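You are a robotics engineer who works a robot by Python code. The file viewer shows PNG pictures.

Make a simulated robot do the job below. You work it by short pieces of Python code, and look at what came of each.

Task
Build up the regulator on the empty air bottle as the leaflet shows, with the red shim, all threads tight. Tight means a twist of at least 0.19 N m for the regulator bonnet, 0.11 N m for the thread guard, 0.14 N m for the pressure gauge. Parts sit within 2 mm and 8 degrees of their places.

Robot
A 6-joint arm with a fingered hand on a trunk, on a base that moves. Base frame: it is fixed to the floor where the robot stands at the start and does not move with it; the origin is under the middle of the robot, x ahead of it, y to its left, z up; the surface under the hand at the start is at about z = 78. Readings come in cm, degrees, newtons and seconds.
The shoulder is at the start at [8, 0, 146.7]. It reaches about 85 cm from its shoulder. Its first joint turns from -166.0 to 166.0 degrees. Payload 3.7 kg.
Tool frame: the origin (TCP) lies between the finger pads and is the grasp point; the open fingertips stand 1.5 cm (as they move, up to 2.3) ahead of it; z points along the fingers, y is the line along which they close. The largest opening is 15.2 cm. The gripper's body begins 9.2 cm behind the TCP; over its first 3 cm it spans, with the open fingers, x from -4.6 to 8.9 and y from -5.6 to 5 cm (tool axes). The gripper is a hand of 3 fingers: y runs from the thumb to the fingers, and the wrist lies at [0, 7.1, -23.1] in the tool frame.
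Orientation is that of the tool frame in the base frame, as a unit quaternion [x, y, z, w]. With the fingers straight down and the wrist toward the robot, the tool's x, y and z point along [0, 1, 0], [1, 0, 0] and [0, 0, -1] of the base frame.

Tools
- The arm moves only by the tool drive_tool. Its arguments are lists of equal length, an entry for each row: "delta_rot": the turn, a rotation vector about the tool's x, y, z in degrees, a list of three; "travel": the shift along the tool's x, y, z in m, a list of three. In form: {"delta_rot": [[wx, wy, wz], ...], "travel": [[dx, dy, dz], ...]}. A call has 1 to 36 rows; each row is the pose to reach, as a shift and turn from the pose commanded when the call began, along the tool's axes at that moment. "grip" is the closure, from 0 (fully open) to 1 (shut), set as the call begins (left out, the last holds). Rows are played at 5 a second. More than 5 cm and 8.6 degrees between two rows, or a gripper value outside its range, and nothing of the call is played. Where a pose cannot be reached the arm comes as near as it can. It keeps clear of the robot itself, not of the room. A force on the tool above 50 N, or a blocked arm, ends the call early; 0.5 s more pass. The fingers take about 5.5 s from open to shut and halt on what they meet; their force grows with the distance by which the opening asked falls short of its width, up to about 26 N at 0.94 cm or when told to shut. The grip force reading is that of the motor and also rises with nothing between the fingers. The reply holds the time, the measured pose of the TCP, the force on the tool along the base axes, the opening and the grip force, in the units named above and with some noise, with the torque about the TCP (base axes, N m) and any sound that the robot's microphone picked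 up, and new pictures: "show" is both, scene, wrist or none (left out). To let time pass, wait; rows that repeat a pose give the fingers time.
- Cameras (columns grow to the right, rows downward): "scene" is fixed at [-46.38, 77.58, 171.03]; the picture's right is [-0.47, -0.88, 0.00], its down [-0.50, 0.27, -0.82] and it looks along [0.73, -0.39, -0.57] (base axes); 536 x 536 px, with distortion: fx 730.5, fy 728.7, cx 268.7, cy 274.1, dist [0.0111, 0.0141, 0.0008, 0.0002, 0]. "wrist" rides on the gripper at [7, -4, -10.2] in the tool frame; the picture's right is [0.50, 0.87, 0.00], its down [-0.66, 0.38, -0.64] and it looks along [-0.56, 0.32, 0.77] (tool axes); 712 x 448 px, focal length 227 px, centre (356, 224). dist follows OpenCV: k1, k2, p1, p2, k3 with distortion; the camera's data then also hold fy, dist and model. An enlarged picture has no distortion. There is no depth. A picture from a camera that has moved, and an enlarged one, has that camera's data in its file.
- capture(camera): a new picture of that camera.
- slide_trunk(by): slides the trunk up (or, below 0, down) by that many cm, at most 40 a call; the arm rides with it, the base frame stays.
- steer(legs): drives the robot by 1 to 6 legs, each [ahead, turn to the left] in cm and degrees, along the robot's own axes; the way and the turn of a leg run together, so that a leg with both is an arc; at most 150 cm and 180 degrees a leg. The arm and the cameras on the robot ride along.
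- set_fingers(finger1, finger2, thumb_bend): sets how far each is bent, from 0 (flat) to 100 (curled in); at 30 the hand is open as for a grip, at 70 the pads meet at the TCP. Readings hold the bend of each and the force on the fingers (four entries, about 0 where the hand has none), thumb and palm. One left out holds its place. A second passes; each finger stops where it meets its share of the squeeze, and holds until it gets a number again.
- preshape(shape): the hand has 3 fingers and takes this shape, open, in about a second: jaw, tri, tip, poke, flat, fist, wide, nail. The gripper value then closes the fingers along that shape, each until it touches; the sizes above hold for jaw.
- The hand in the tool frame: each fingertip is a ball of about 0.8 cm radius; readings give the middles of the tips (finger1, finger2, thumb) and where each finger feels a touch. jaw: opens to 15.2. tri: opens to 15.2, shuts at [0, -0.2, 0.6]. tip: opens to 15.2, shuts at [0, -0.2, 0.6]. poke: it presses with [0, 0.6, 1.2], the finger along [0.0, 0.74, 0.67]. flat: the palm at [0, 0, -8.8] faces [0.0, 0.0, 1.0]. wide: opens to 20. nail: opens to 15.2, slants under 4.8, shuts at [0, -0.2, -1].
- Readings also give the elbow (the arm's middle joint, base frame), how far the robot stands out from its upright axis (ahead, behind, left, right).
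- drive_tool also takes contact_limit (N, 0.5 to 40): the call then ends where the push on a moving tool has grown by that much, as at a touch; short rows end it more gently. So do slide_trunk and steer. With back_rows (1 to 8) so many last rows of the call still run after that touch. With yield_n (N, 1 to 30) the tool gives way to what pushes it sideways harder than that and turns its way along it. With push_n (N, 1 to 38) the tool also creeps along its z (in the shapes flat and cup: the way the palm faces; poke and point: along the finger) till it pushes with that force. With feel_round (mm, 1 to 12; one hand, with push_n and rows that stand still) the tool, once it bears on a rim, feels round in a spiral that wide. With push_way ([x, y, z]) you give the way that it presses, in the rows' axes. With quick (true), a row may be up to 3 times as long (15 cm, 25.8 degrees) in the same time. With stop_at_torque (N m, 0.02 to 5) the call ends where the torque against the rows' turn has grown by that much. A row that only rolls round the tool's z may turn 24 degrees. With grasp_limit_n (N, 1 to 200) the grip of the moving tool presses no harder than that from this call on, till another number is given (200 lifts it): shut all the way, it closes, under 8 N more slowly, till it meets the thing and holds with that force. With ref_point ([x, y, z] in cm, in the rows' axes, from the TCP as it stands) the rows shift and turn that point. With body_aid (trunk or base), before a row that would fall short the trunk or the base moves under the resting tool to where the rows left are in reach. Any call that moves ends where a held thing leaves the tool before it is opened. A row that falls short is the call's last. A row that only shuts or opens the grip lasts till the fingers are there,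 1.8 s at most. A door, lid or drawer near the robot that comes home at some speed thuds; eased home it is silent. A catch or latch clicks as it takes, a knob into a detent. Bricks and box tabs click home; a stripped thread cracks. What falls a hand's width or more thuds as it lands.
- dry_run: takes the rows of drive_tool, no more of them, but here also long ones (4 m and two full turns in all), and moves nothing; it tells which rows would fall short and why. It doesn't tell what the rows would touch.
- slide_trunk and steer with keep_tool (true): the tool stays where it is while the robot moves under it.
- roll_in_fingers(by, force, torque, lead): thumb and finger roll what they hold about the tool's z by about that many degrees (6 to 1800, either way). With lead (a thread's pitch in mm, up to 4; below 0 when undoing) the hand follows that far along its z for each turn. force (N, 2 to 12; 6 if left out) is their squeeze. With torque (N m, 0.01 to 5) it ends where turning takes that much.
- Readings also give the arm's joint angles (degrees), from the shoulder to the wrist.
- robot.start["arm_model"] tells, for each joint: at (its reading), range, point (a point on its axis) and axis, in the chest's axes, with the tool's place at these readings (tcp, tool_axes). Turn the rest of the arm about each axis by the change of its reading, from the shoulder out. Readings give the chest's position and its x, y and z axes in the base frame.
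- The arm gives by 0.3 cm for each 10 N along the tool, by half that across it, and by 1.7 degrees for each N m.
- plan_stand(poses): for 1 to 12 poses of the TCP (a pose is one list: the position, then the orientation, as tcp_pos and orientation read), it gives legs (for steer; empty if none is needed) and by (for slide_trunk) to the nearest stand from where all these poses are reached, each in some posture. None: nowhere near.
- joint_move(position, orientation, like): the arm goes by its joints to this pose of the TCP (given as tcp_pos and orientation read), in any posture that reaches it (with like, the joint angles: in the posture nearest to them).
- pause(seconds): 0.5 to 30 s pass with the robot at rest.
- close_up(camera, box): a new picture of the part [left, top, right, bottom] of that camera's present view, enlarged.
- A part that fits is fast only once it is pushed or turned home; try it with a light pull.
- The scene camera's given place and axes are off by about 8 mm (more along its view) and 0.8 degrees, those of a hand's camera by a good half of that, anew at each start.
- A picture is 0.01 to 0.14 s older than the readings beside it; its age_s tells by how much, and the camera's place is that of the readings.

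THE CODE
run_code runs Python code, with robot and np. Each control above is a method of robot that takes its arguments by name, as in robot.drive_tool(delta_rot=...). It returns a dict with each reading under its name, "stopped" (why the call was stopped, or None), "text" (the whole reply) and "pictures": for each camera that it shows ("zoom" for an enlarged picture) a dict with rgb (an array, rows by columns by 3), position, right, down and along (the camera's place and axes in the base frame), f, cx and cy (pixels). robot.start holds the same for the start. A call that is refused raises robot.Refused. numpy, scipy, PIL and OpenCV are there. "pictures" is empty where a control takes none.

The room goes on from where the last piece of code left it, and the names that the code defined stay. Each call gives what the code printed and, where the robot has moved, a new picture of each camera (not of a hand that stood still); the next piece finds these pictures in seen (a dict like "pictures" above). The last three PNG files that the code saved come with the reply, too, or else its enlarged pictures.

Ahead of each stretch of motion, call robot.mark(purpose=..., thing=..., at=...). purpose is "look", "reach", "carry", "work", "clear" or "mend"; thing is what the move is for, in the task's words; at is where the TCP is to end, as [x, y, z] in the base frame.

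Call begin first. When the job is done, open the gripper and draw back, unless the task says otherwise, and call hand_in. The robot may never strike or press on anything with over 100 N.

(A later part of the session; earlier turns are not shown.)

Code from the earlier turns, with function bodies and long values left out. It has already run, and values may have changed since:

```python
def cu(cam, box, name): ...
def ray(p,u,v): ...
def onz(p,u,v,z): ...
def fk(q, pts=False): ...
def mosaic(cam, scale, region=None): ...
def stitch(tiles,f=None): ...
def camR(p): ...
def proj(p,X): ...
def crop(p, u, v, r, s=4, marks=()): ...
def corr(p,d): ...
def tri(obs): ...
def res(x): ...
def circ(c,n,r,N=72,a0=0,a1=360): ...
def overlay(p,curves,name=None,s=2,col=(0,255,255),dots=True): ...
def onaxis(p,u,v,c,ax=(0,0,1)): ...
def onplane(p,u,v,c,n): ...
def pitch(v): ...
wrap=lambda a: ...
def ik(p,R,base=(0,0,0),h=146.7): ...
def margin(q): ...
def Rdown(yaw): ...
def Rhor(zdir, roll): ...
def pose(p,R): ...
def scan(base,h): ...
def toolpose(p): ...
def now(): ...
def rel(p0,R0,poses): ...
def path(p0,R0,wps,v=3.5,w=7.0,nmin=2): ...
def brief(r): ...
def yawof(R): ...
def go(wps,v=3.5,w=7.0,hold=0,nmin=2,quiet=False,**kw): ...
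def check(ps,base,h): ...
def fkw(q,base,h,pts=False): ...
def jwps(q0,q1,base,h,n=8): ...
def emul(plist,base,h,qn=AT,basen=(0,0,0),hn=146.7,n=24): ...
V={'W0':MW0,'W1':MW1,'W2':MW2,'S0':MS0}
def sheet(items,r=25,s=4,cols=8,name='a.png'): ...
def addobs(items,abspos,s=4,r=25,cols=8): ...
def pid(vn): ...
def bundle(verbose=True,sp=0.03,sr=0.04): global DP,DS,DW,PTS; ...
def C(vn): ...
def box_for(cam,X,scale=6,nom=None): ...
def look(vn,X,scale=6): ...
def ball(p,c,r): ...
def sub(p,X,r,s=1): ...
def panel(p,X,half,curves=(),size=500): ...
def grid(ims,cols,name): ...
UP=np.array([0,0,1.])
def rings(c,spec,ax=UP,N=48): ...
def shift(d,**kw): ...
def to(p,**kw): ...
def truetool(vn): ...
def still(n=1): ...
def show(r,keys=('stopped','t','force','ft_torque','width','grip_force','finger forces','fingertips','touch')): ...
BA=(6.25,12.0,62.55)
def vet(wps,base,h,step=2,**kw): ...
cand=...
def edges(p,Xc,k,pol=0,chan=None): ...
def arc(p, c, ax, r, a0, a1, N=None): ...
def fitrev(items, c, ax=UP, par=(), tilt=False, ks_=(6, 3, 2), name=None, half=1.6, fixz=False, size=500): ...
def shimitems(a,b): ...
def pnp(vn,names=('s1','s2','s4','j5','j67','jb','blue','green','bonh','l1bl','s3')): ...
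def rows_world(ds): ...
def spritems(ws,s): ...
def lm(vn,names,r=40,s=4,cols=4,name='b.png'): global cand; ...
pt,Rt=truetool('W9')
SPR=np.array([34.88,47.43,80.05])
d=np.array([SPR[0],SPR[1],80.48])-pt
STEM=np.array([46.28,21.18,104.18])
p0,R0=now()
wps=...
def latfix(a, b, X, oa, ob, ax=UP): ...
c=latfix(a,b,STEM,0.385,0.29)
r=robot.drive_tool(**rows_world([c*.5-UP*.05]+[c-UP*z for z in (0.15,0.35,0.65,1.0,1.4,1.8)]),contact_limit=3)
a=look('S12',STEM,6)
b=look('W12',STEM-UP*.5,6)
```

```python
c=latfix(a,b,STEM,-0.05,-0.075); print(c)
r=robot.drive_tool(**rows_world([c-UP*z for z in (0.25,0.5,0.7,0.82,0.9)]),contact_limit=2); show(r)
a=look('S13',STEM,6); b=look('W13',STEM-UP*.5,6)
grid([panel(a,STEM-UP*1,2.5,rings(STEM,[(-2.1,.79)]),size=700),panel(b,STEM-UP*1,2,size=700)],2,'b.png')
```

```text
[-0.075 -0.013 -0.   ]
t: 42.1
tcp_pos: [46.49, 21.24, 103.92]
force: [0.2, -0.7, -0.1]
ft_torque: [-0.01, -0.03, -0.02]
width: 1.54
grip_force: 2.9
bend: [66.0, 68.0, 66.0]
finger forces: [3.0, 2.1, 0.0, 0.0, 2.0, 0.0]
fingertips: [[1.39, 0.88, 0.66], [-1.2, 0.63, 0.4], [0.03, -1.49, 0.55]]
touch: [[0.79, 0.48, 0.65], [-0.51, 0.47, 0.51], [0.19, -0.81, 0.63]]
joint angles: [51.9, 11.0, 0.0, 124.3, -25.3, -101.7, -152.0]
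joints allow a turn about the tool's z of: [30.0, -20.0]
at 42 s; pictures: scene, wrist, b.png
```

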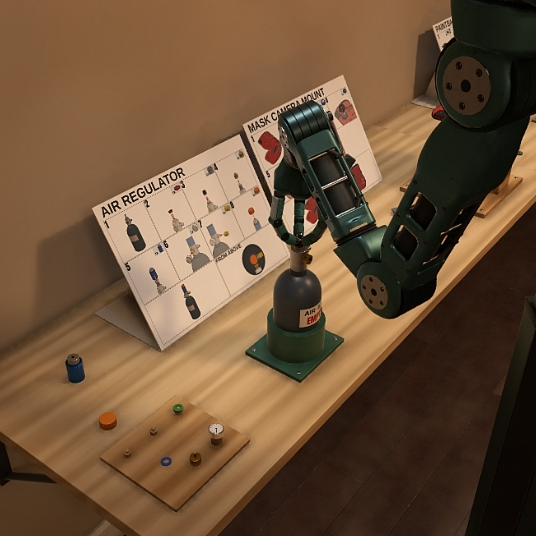

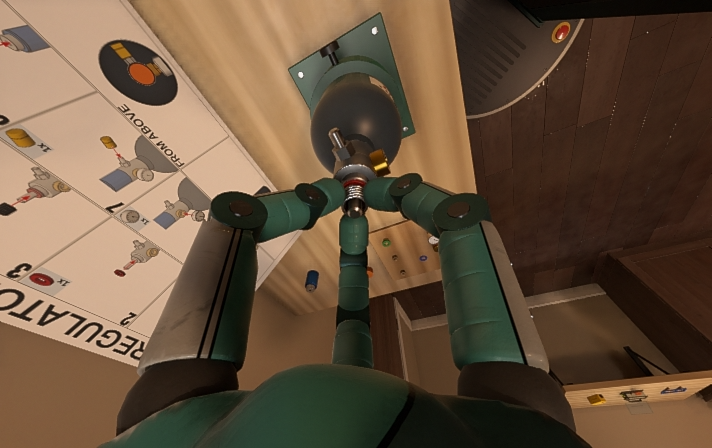

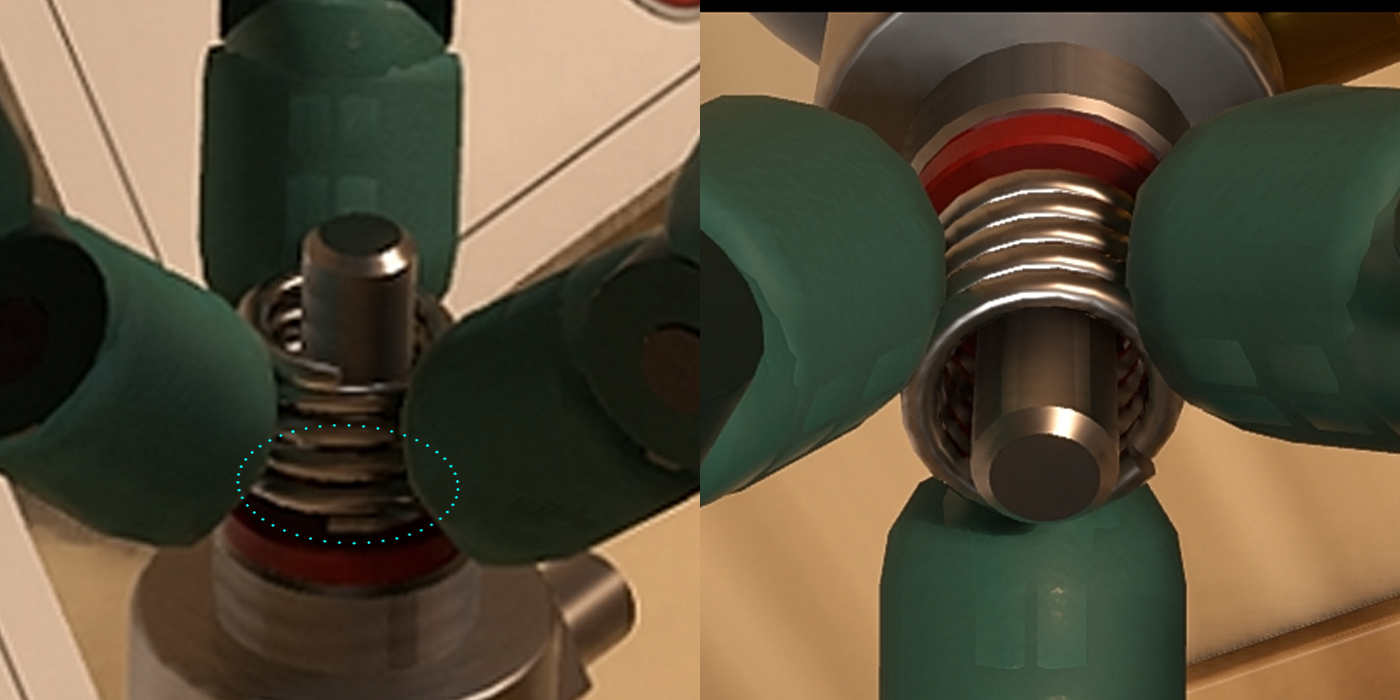

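```python
PIN=PTS['pin'].copy()
robot.mark(purpose='clear',thing='spring',at=[46.4,21.3,107])
r=robot.drive_tool(**still(1),grip=0.8); brief(r)
robot.mark(purpose='reach',thing='piston',at=[28.6,49.7,80.42])
p0,R0=now()
wps=[((p0[0],p0[1],106.8),Rdown(150)),((42.5,31,106),Rdown(158)),((33,44.5,95),Rdown(168)),((PIN[0],PIN[1],87.5),Rdown(175)),((PIN[0],PIN[1],83.6),Rdown(176))]
ps=path(p0,R0,wps); assert min(margin(ik(p,R,BA,143.6)[0]) for p,R in ps)>2
r=go(wps,quiet=True); show(r)
V['W14']=stitch(mosaic('wrist',4,[0,0,712,336]))
a=look('S14',PIN,6); b=look('S14_st',STEM-UP*1.5,6)
grid([panel(a,PIN+UP,6),panel(b,STEM-UP*1.5,2.5),panel(C('W14'),PIN,3,rings(PIN,[(0,.16),(-.8,.93),(-2,.93)]))],3,'a.png')
lm('W14',('bonh','green','blue','gauge','pin','peg'),cols=3)
```

```text
{'stopped': None, 't': 43.3, 'tcp_pos': [46.48, 21.26, 103.93], 'force': [-0.2, -0.6, 0.2], 'ft_torque': [0.03, -0.03, 0.01], 'width': 3.06, 'grip_force': 0.0, 'joint angles': [51.9, 11.1, 0.0, 124.3, -25.3, -101.7, -152.0]}
{'stopped': None, 't': 46.9, 'tcp_pos': [28.64, 49.55, 83.23], 'force': [-1.1, 0.1, -0.5], 'ft_torque': [-0.01, 0.01, -0.02], 'width': 3.08, 'grip_force': 0.0, 'joint angles': [-6.9, 5.9, 0.0, 83.6, -39.1, -79.3, -102.3]}
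now [28.631 49.628 83.348] err [ 0.033 -0.079 -0.252] rot err [ 0.051 -0.13  -0.219]
t: 46.9
tcp_pos: [28.64, 49.55, 83.23]
force: [-1.1, 0.1, -0.5]
ft_torque: [-0.01, 0.01, -0.02]
width: 3.08
grip_force: 0.0
bend: [62.0, 62.0, 62.0]
finger forces: [0.0, 0.0, 0.0, 0.0, 0.1, 0.0]
fingertips: [[2.0, 1.22, 0.57], [-2.03, 1.22, 0.6], [0.01, -2.33, 0.61]]
joint angles: [-6.9, 5.9, 0.0, 83.6, -39.1, -79.3, -102.3]
joints allow a turn about the tool's z of: [70.0, -50.0]
at 47 s; pictures: scene, wrist, a.png, b.png
```

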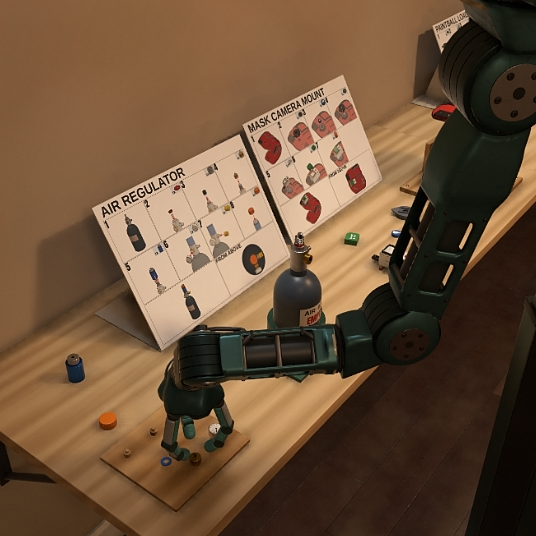

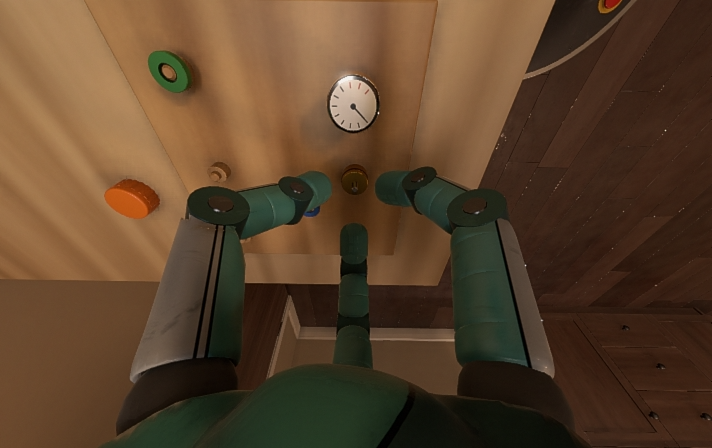

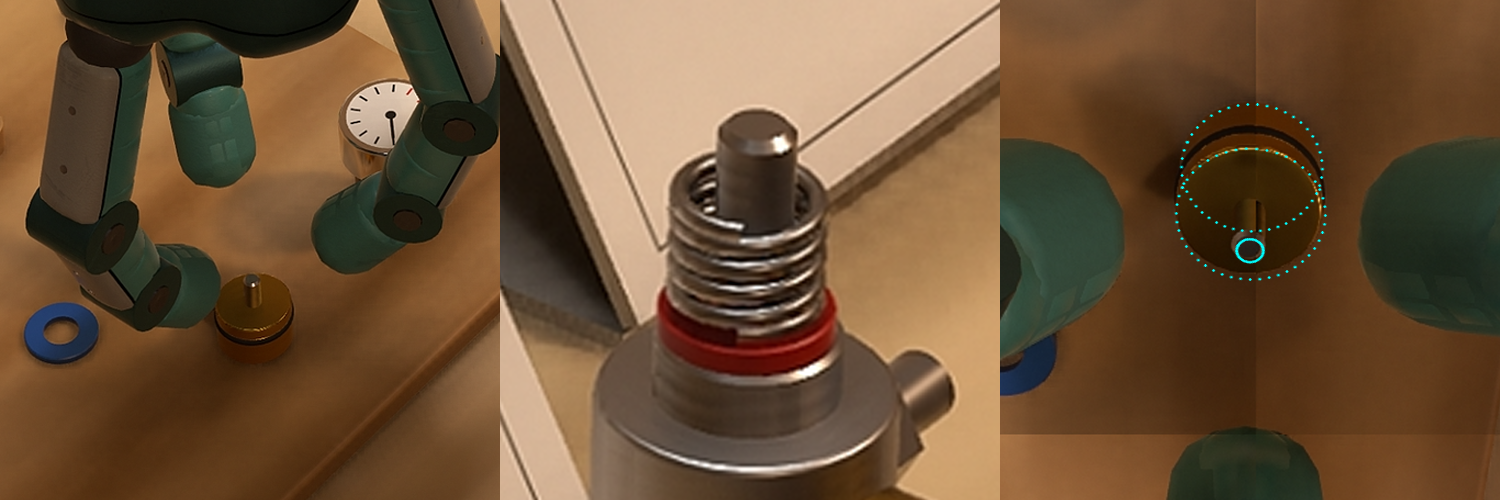

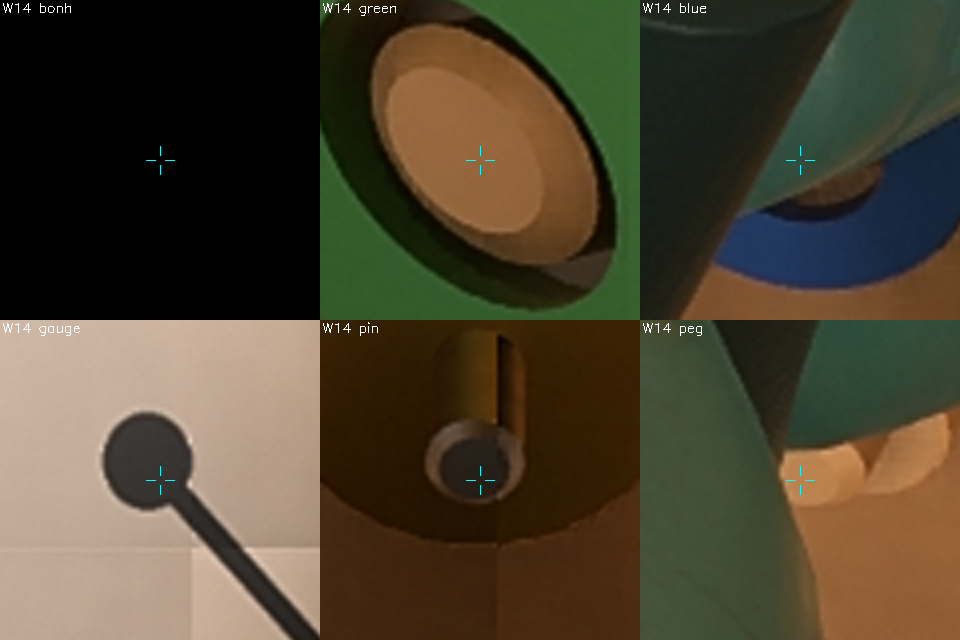

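```python
addobs(cand,[None,(467,149),None,(148,461),(475,468),None],r=40,cols=3)
bundle(False,sp=0.07,sr=0.1)
pt,Rt=truetool('W14'); print(pt,Rt[:,2],{k:PTS[k] for k in ('gauge','pin','red','stem')}, truetool('W4')[0])
PIN=PTS['pin'].copy()
d=np.array([PIN[0],PIN[1],truetool('W4')[0][2]+0.02])-pt; print(d)
r=robot.drive_tool(**rows_world([[d[0],d[1],d[2]*f] for f in (.15,.35,.55,.75,.88,.95,1)]),contact_limit=3); brief(r)
r=robot.drive_tool(**still(1),grip=1,grasp_limit_n=4); show(r)
a=look('S15',PIN,6); b=look('W15',PIN-UP*.8,6)
grid([panel(a,PIN-UP,3,size=700),panel(b,PIN-UP*.8,2,size=700)],2,'b.png'); print(now()[0])
```

```text
cost 22.97573092061368 
DW [ 0.187  0.187  0.023 -0.082 -0.443 -0.06 ] +- [0.044 0.181 0.215 0.069 0.078 0.087] 
DS [-0.034  0.284  0.375 -0.21   0.534 -0.409] +- [0.179 0.272 0.231 0.077 0.081 0.066]
[28.602 49.65  83.363] [ 0.002  0.001 -1.   ] {'gauge': array([30.907, 44.935, 81.786]), 'pin': array([28.608, 49.707, 80.684]), 'red': array([37.447, 53.452, 79.762]), 'stem': array([ 46.282,  21.174, 104.193])} [37.429 53.499 80.43 ]
[ 0.006  0.056 -2.913]
{'stopped': None, 't': 48.7, 'tcp_pos': [28.71, 49.7, 80.5], 'force': [-0.1, 0.6, 0.0], 'ft_torque': [0.02, 0.01, 0.01], 'width': 3.08, 'grip_force': 0.1, 'joint angles': [-6.9, 7.1, 0.0, 75.8, -40.1, -74.1, -98.0]}
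t: 50.0
tcp_pos: [28.72, 49.72, 80.53]
force: [-0.2, 0.0, 0.0]
mean force: [0.03, -0.56, 0.23]
ft_torque: [0.01, -0.01, -0.03]
width: 1.51
grip_force: 3.8
bend: [67.0, 66.0, 66.0]
finger forces: [3.5, 3.5, 0.1, 0.0, 3.0, 0.0]
fingertips: [[1.25, 0.7, 0.5], [-1.44, 0.75, 0.63], [0.0, -1.51, 0.62]]
touch: [[0.74, 0.47, 0.74], [-0.92, 0.59, 0.66], [-0.01, -0.83, 0.7]]
joint angles: [-6.9, 7.1, 0.0, 75.9, -40.1, -74.1, -98.0]
joints allow a turn about the tool's z of: [290.0, -50.0]
[28.613 49.712 80.553]
at 50 s; pictures: scene, wrist, b.png
```

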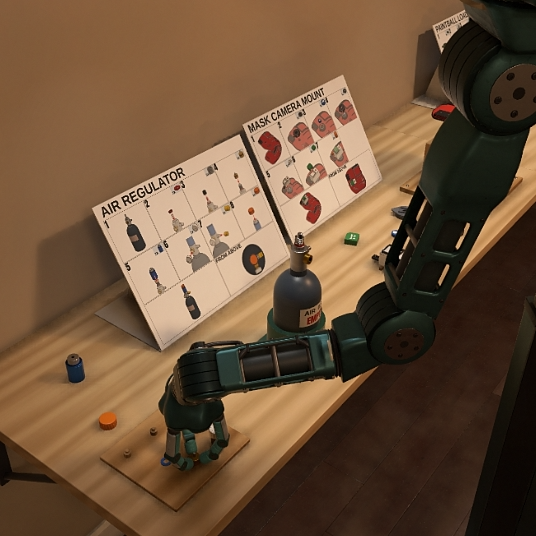

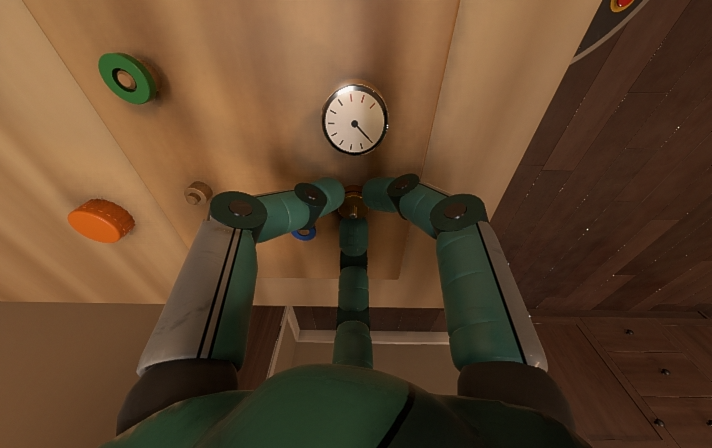

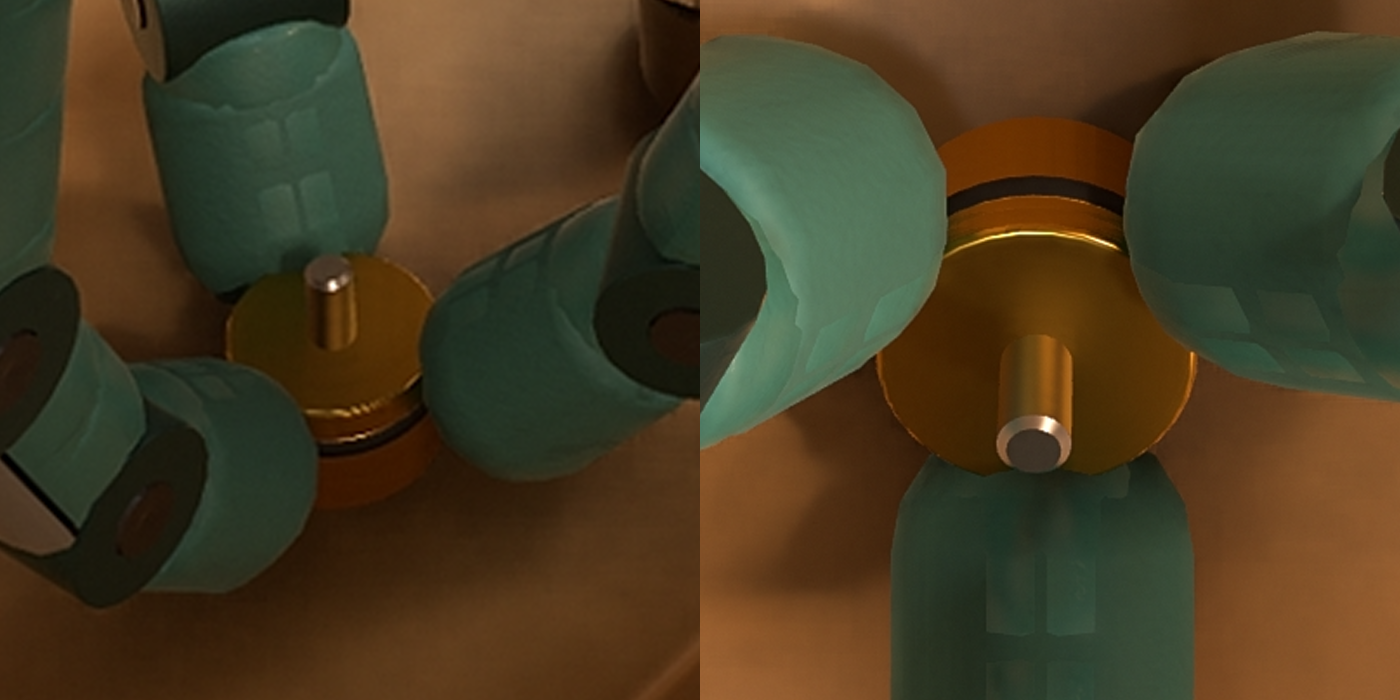

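```python
robot.mark(purpose='carry',thing='piston',at=[46.28,21.18,105.3])
p0,R0=now()
wps=[((p0[0],p0[1],84.5),Rdown(176)),((29.3,49,88),Rdown(175)),((33.5,44,96),Rdown(168)),((42.7,31,106.8),Rdown(159)),((46.1,22.3,107.5),Rdown(152)),((STEM[0]+.05,STEM[1]+.05,106.6),Rdown(150))]
r=go(wps,v=3,quiet=True); show(r)
a=look('S16',STEM+UP*.8,6); b=look('W16',STEM+UP*.3,6)
grid([panel(a,STEM+UP*.6,2.5,size=700),panel(b,STEM+UP*.3,2,size=700)],2,'b.png')
```

```text
{'stopped': None, 't': 54.0, 'tcp_pos': [46.57, 21.2, 106.61], 'force': [0.0, -0.9, -0.2], 'ft_torque': [0.04, -0.02, 0.01], 'width': 1.46, 'grip_force': 4.8, 'joint angles': [52.3, 14.4, 0.0, 126.7, -25.4, -107.0, -154.9]}
now [ 46.529  21.306 106.513] err [ 0.199  0.076 -0.087] rot err [0.234 0.226 0.096]
t: 54.0
tcp_pos: [46.57, 21.2, 106.61]
force: [0.0, -0.9, -0.2]
ft_torque: [0.04, -0.02, 0.01]
width: 1.46
grip_force: 4.8
bend: [66.0, 66.0, 66.0]
finger forces: [3.1, 3.2, 0.1, 0.1, 2.8, 0.0]
fingertips: [[1.26, 0.79, 0.61], [-1.44, 0.75, 0.63], [0.0, -1.51, 0.62]]
touch: [[0.64, 0.53, 0.7], [-0.81, 0.51, 0.7], [0.03, -0.91, 0.71]]
joint angles: [52.3, 14.4, 0.0, 126.7, -25.4, -107.0, -154.9]
joints allow a turn about the tool's z of: [20.0, -20.0]
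at 54 s; pictures: scene, wrist, b.png
```

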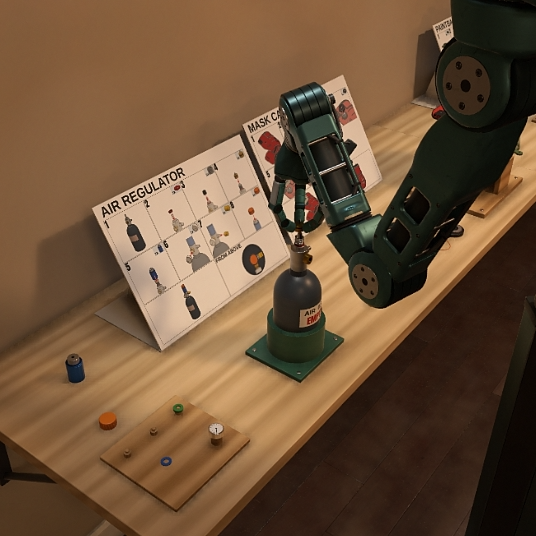

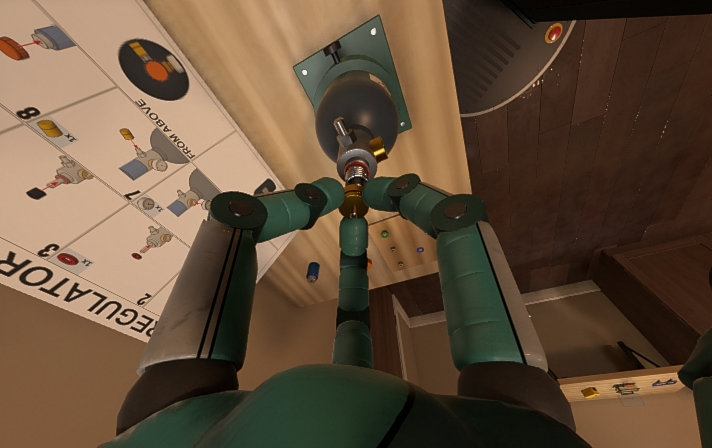

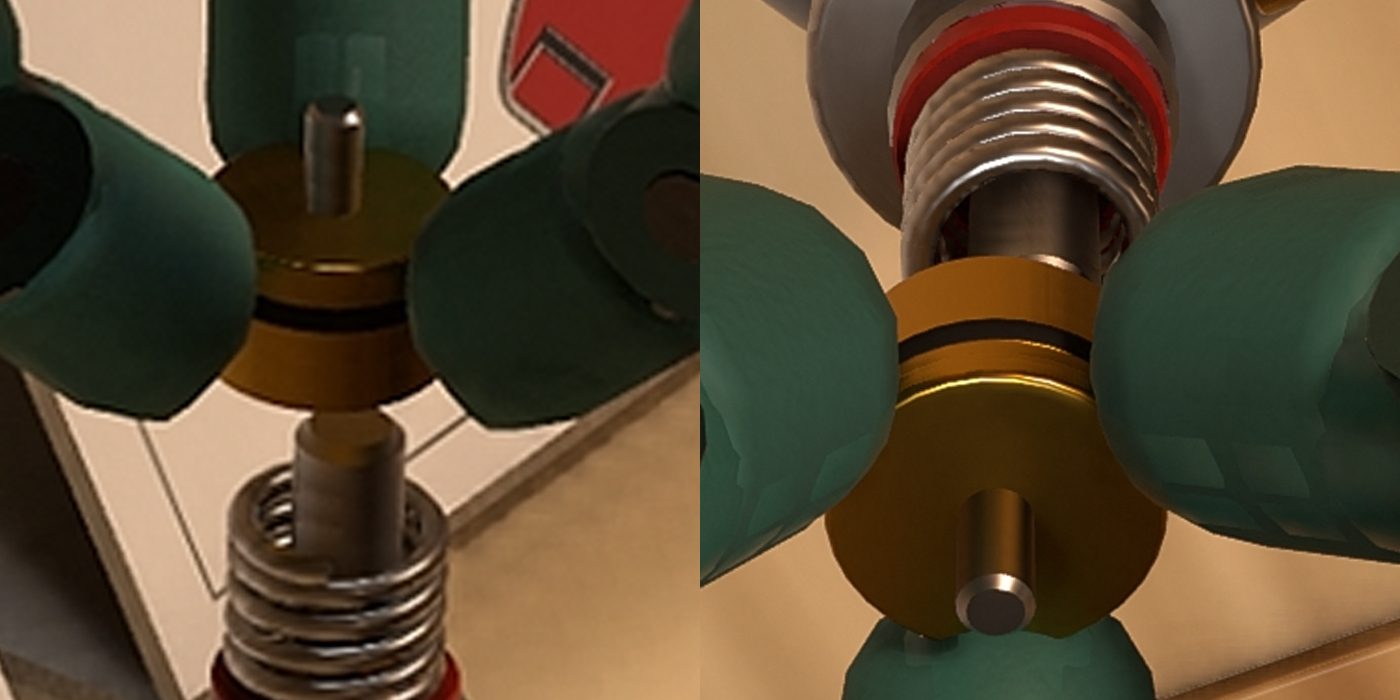

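```python
c=latfix(a,b,STEM,-0.157,-0.205); print(c)
r=robot.drive_tool(**rows_world([c*.6-UP*.1,c-UP*.25])); brief(r)
a=look('S17',STEM+UP*.8,6); b=look('W17',STEM+UP*.3,6)
axl=[STEM+np.outer(np.linspace(-3,3,40),UP)]
grid([panel(a,STEM+UP*.6,2.5,axl,size=700),panel(b,STEM+UP*.3,2,axl,size=700)],2,'b.png')
```

```text
[-0.204 -0.059 -0.   ]
{'stopped': None, 't': 54.7, 'tcp_pos': [46.26, 21.16, 106.27], 'force': [-0.7, 0.4, -0.6], 'ft_torque': [0.0, -0.02, -0.02], 'width': 1.46, 'grip_force': 3.8, 'joint angles': [52.2, 13.8, 0.0, 126.9, -25.4, -106.5, -154.7]}
at 55 s; pictures: scene, wrist, b.png
```

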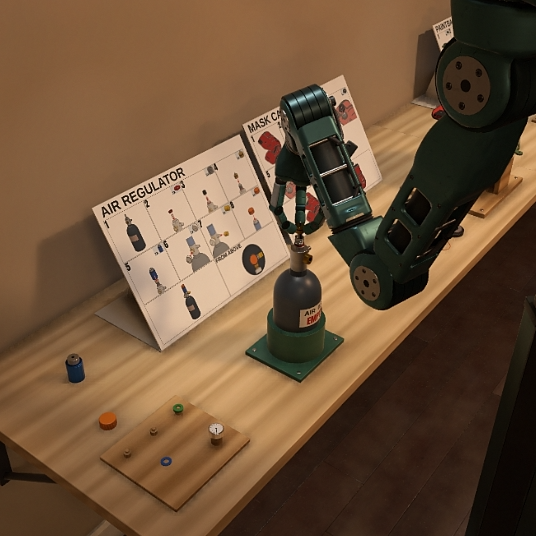

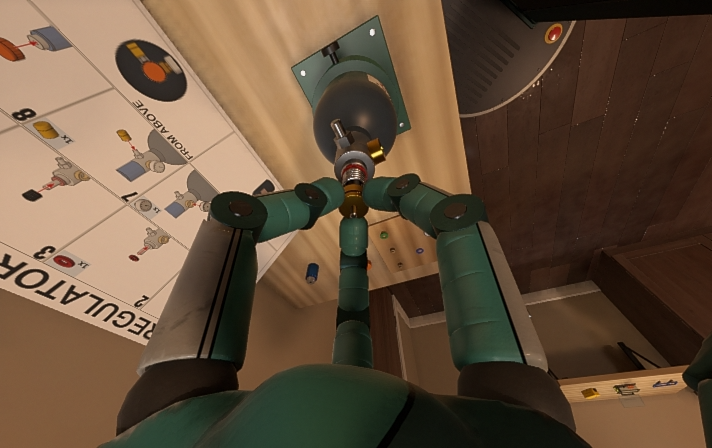

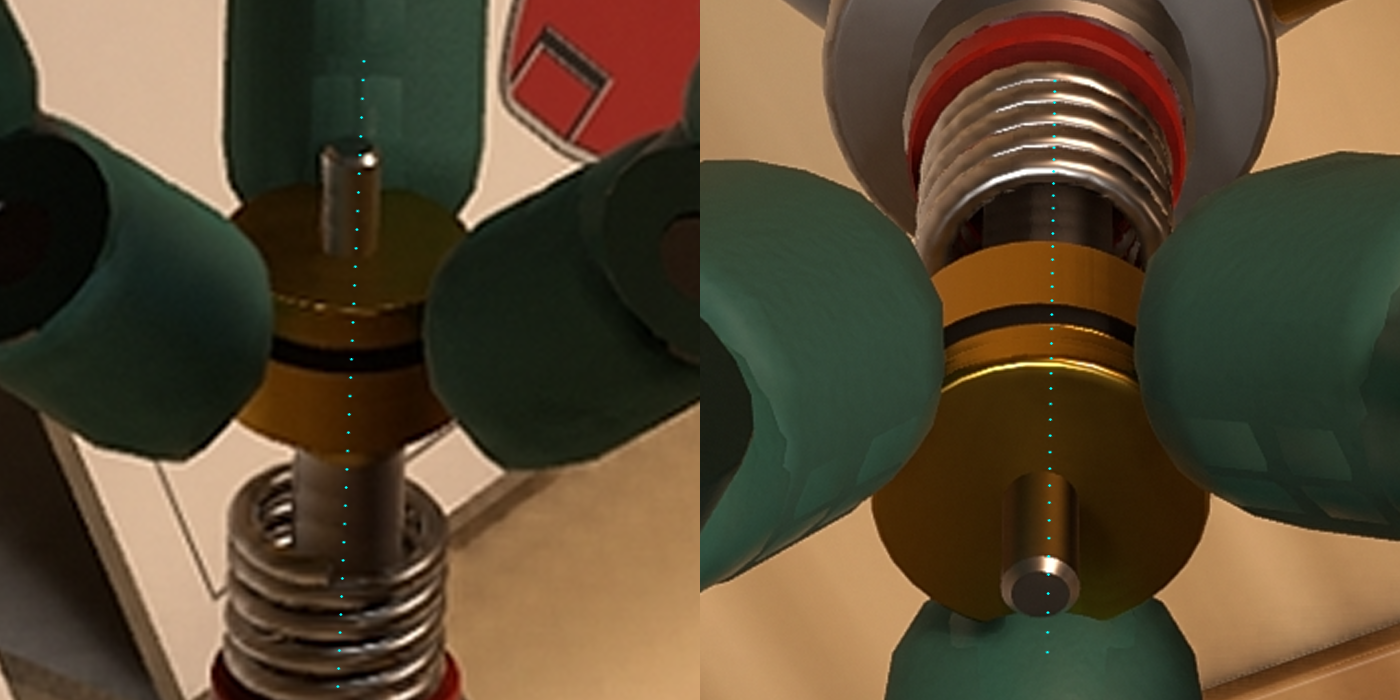

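```python
c=latfix(a,b,STEM,-0.075,-0.02); print(c)
r=robot.drive_tool(**rows_world([c-UP*z for z in (0.08,0.2,0.35,0.5,0.65,0.8,0.92,1.02,1.1)]),contact_limit=2.5); show(r)
a=look('S18',STEM,6); b=look('W18',STEM-UP*.3,6)
grid([panel(a,STEM,2.5,axl,size=700),panel(b,STEM-UP*.3,2,axl,size=700)],2,'b.png')
```

```text
[-0.021 -0.075 -0.   ]
t: 56.8
tcp_pos: [46.42, 21.11, 105.18]
force: [-0.5, -0.4, 1.4]
ft_torque: [0.0, 0.01, 0.01]
width: 1.46
grip_force: 3.9
bend: [66.0, 66.0, 66.0]
finger forces: [3.6, 3.6, 0.1, 0.0, 3.0, 0.1]
fingertips: [[1.26, 0.79, 0.61], [-1.44, 0.75, 0.63], [0.0, -1.51, 0.62]]
touch: [[0.68, 0.48, 0.68], [-0.75, 0.48, 0.69], [-0.02, -0.89, 0.67]]
joint angles: [52.4, 12.5, 0.0, 125.8, -25.1, -104.3, -153.8]
joints allow a turn about the tool's z of: [30.0, -20.0]
at 57 s; pictures: scene, wrist, b.png
```

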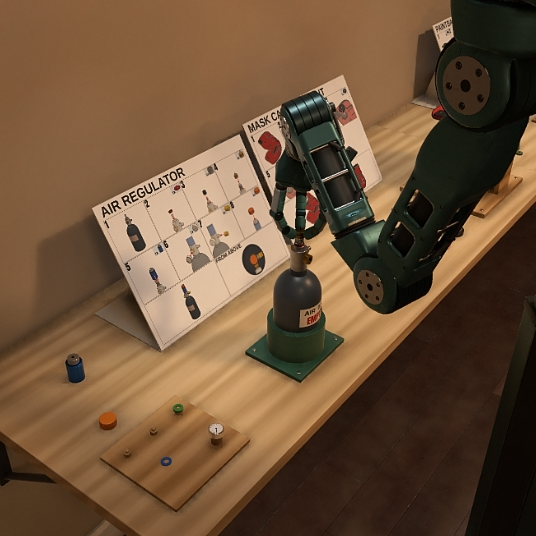

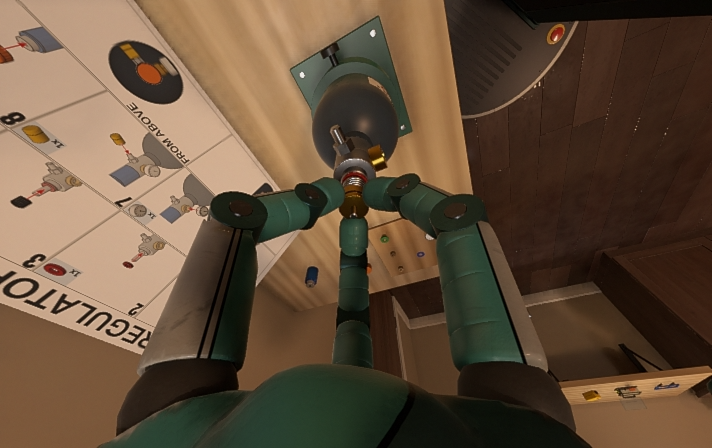

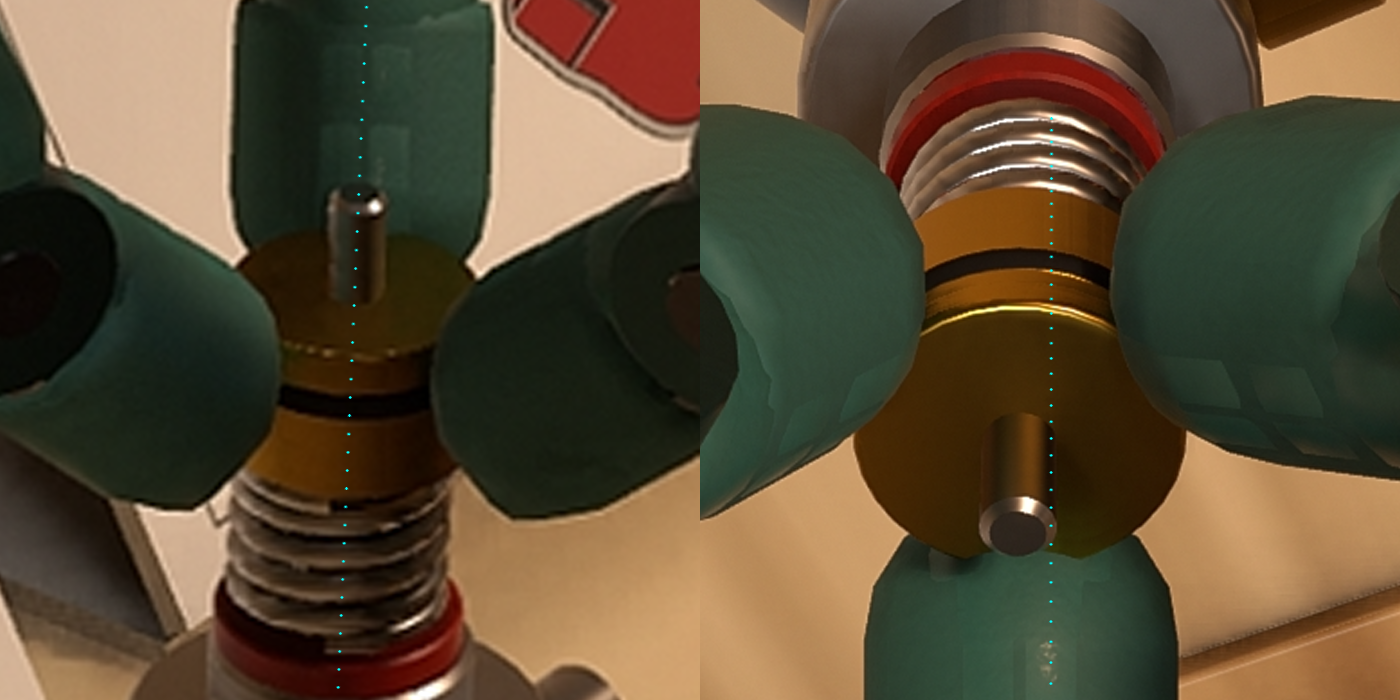

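```python
BON=PTS['bonh'].copy(); print(BON)
for h in (123,121,119):
    for y in (190,197,204): print(h,y,end=' '); check([((BON[0],BON[1],81.4),Rdown(y))],BA,h)
robot.mark(purpose='clear',thing='piston',at=[46.3,21.2,108.2])
r=robot.drive_tool(**still(1),grip=0.78); brief(r)
p0,R0=now()
wps=[((p0[0],p0[1],108.2),Rdown(152)),((48,30,109),Rdown(162)),((52,47,109),Rdown(184)),((BON[0],BON[1],109),Rdown(197))]
vet(wps,BA,143.6)
a=look('S19',STEM,6); b=look('W19',STEM-UP*.3,6)
grid([panel(a,STEM,2.5,axl,size=700),panel(b,STEM-UP*.3,2,axl,size=700)],2,'b.png')
```

```text
[57.53  60.913 82.892]
123 190 [57.5 60.9 81.4] (array([  18.,   61.,    0.,   26.,  -27.,  -55., -136.]), np.float64(24.1))
123 197 [57.5 60.9 81.4] (array([  18.,   58.,    0.,   32.,  -21.,  -55., -146.]), np.float64(25.8))
123 204 [57.5 60.9 81.4] (array([  19.,   56.,    0.,   36.,  -15.,  -55., -156.]), np.float64(16.1))
121 190 [57.5 60.9 81.4] (array([  18.,   59.,    0.,   34.,  -25.,  -61., -139.]), np.float64(31.9))
121 197 [57.5 60.9 81.4] (array([  18.,   57.,    0.,   38.,  -20.,  -60., -148.]), np.float64(23.7))
121 204 [57.5 60.9 81.4] (array([  19.,   56.,    0.,   41.,  -14.,  -59., -157.]), np.float64(14.6))
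119 190 [57.5 60.9 81.4] (array([  18.,   59.,    0.,   39.,  -24.,  -65., -141.]), np.float64(30.7))
119 197 [57.5 60.9 81.4] (array([  18.,   57.,    0.,   42.,  -19.,  -64., -150.]), np.float64(22.0))
119 204 [57.5 60.9 81.4] (array([  19.,   56.,    0.,   45.,  -14.,  -63., -159.]), np.float64(13.4))
{'stopped': None, 't': 58.0, 'tcp_pos': [46.29, 21.08, 105.14], 'force': [0.3, 0.2, 0.3], 'ft_torque': [0.01, -0.01, -0.01], 'width': 3.28, 'grip_force': 0.1, 'joint angles': [52.4, 12.5, 0.0, 125.7, -25.0, -104.3, -153.8]}
[ 46.3  21.2 106.7] (array([  52.,   14.,    0.,  128.,  -25., -107., -156.]), np.float64(7.7))
[ 46.8  23.8 108.8] (array([  49.,   18.,    0.,  128.,  -25., -110., -159.]), np.float64(4.7))
[ 48.3  31.7 109. ] (array([  38.,   22.,    0.,  121.,  -26., -108., -156.]), np.float64(6.7))
[ 49.8  38.4 109. ] (array([  31.,   27.,    0.,  112.,  -25., -104., -155.]), np.float64(11.0))
[ 51.4  45.  109. ] (array([  26.,   33.,    0.,  100.,  -22.,  -98., -155.]), np.float64(17.1))
[ 53.5  51.5 109. ] (array([  22.,   40.,    0.,   85.,  -20.,  -90., -154.]), np.float64(18.1))
[ 56.1  57.8 109. ] (array([  19.,   51.,    0.,   63.,  -19.,  -78., -153.]), np.float64(19.1))
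[ 57.5  60.9 109. ] (array([  18.,   58.,    0.,   47.,  -18.,  -70., -152.]), np.float64(20.1))
[ 57.5  60.9 109. ] (array([  18.,   58.,    0.,   47.,  -18.,  -70., -152.]), np.float64(20.1))
15 every row is in reach
fingertips at the last pose, as now bent (base frame): [[57.0, 58.5, 108.0], [55.7, 62.5, 108.1], [59.9, 61.6, 108.1]]
at 58 s; pictures: scene, wrist, b.png
```

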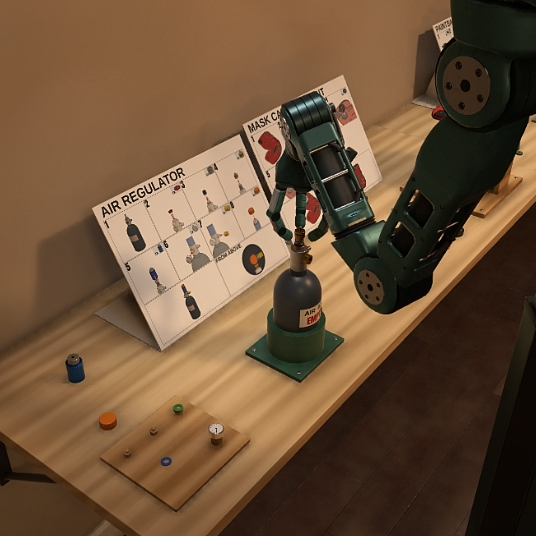

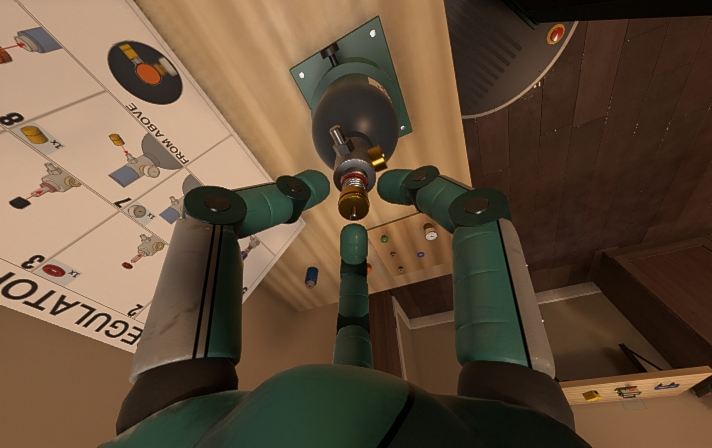

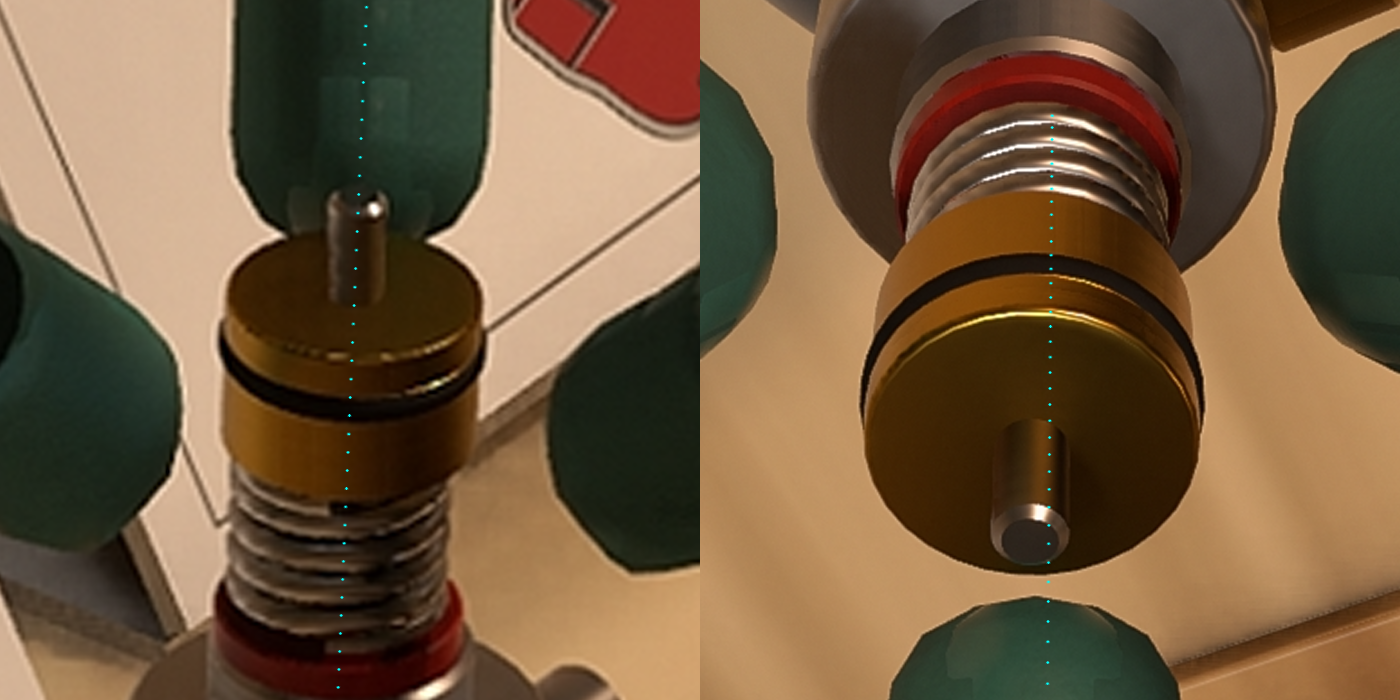

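```python
robot.mark(purpose='reach',thing='regulator bonnet',at=[57.53,60.91,81.4])
wps=[((p0[0],p0[1],108.2),Rdown(152)),((48,30,108.8),Rdown(162)),((52,47,108.3),Rdown(181)),((BON[0],BON[1],107.6),Rdown(192))]
r=go(wps,grip=0.69,quiet=True)
r=robot.slide_trunk(by=-22); show(r); print(r['chest position'])
V['W20']=stitch(mosaic('wrist',4,[0,0,712,336]))
a=look('S20',BON-UP*2,6); b=look('S20_st',STEM-UP*.5,6)
bs=[(0,1.05),(-1.1,1.5),(-4.8,1.55)]
grid([panel(a,BON-UP,5,rings(BON,bs)),panel(b,STEM-UP*.8,2.8,axl),panel(C('W20'),BON-UP*2,3.5,rings(BON,bs))],3,'a.png')
lm('W20',('bonh','green','blue','gauge','peg','l1bl','j5','s1'))
```

```text
{'stopped': None, 't': 61.5, 'tcp_pos': [57.49, 60.88, 107.25], 'force': [0.3, 0.6, -0.6], 'ft_torque': [-0.02, -0.01, 0.01], 'width': 4.69, 'grip_force': 0.1, 'joint angles': [17.8, 58.6, 0.0, 42.3, -22.1, -67.5, -145.0]}
now [ 57.384  60.965 107.34 ] err [-0.146  0.052 -0.26 ] rot err [-0.22   0.133  0.107]
t: 64.6
tcp_pos: [57.57, 60.8, 85.41]
force: [0.1, -0.4, 0.1]
ft_torque: [0.03, 0.0, 0.01]
width: 4.69
grip_force: 0.1
bend: [58.0, 58.0, 57.0]
finger forces: [0.0, 0.0, 0.0, 0.0, 0.0, 0.0]
fingertips: [[2.74, 1.56, 0.57], [-2.82, 1.66, 0.54], [0.05, -3.13, 0.61]]
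joint angles: [17.8, 58.5, 0.0, 42.6, -22.1, -67.5, -145.1]
[6.28, 12.09, 121.65]
at 65 s; pictures: scene, wrist, a.png, b.png
```

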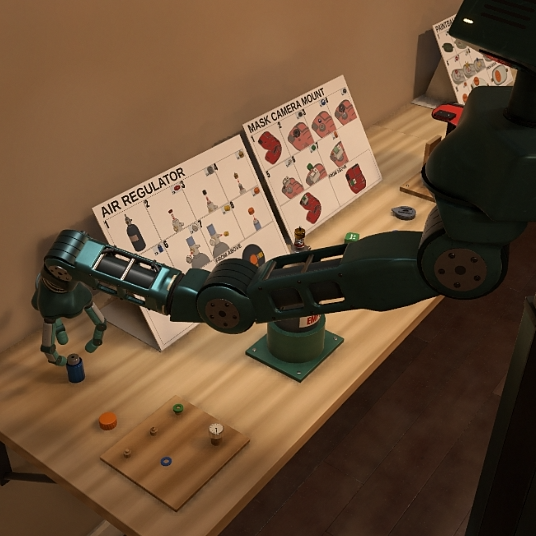

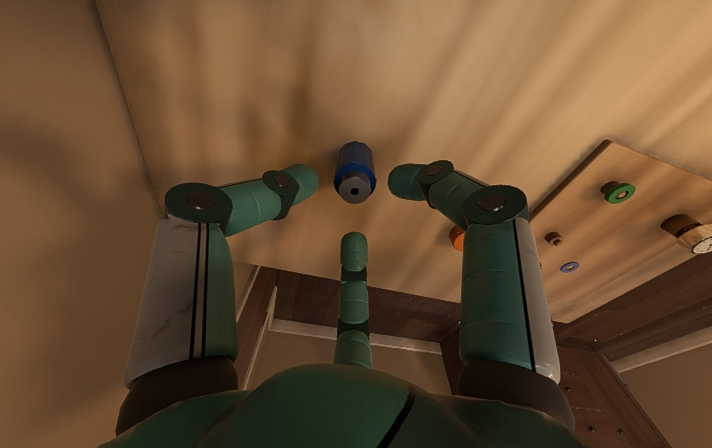

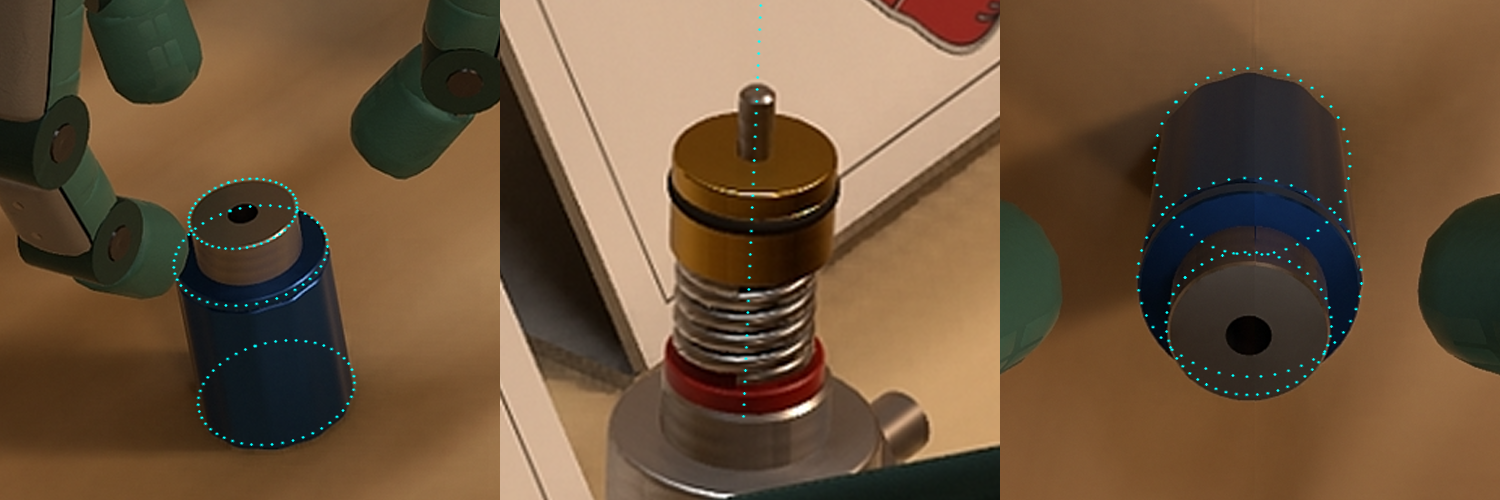

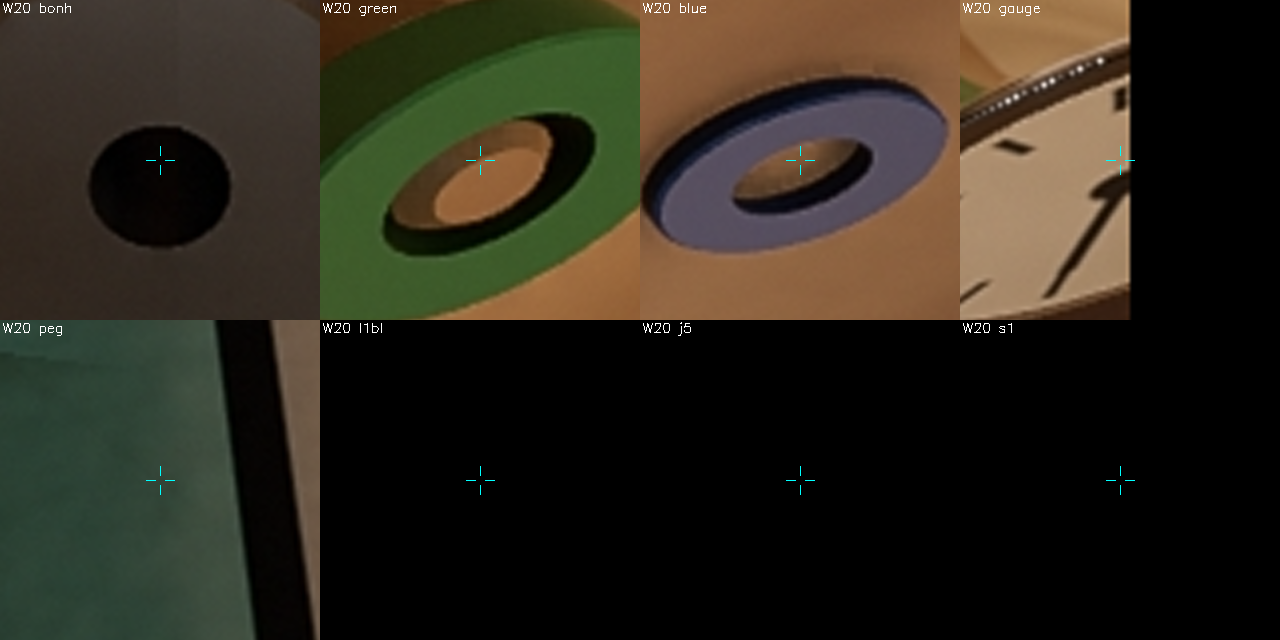

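```python
addobs(cand,[(160,186),(490,185),(803,176),(1116,185),None,None,None,None],r=40,cols=4)
bundle(False,sp=0.07,sr=0.1)
pt,Rt=truetool('W20'); BON=PTS['bonh'].copy(); print(pt,Rt[:,2],BON,PTS['stem'])
d=np.array([BON[0],BON[1],81.35])-pt; print(d)
r=robot.drive_tool(**rows_world([[d[0],d[1],d[2]*f] for f in (.12,.35,.62,.87,1)])); brief(r)
r=robot.drive_tool(**still(1),grip=1,grasp_limit_n=10); show(r)
a=look('S21',BON-UP*2,6); b=look('W21',BON-UP*2,5)
grid([panel(a,BON-UP*2,4,rings(BON,bs),size=700),panel(b,BON-UP*2,3,rings(BON,bs),size=700)],2,'b.png'); print(now()[0])
```

```text
cost 26.595800693914867 
DW [ 0.207  0.182  0.006 -0.117 -0.445 -0.105] +- [0.042 0.181 0.215 0.063 0.07  0.078] 
DS [ 0.047  0.323  0.408 -0.185  0.502 -0.406] +- [0.163 0.271 0.213 0.075 0.073 0.062]
[57.545 60.886 85.45 ] [ 0.001 -0.001 -1.   ] [57.499 60.911 82.94 ] [ 46.269  21.173 104.215]
[-0.046  0.025 -4.1  ]
{'stopped': None, 't': 65.9, 'tcp_pos': [57.54, 60.76, 81.18], 'force': [0.5, 0.4, -0.1], 'ft_torque': [-0.03, 0.02, 0.02], 'width': 4.69, 'grip_force': 0.1, 'joint angles': [17.8, 58.9, 0.0, 32.7, -24.0, -58.9, -141.0]}
t: 67.4
tcp_pos: [57.51, 60.77, 81.13]
force: [-0.6, -0.2, 0.0]
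mean force: [-0.04, 0.18, 0.39]
ft_torque: [-0.01, -0.02, -0.01]
width: 2.59
grip_force: 10.0
bend: [64.0, 64.0, 62.0]
finger forces: [9.5, 9.6, 0.0, 0.0, 7.8, 0.1]
fingertips: [[1.68, 1.07, 0.67], [-1.72, 1.04, 0.61], [-0.03, -2.09, 0.52]]
touch: [[1.28, 0.56, 0.62], [-1.22, 0.74, 0.61], [0.09, -1.51, 0.45]]
joint angles: [17.8, 58.8, 0.0, 32.8, -24.0, -58.8, -140.9]
joints allow a turn about the tool's z of: [10.0, -20.0]
[57.483 60.818 81.237]
at 67 s; pictures: scene, wrist, b.png
```

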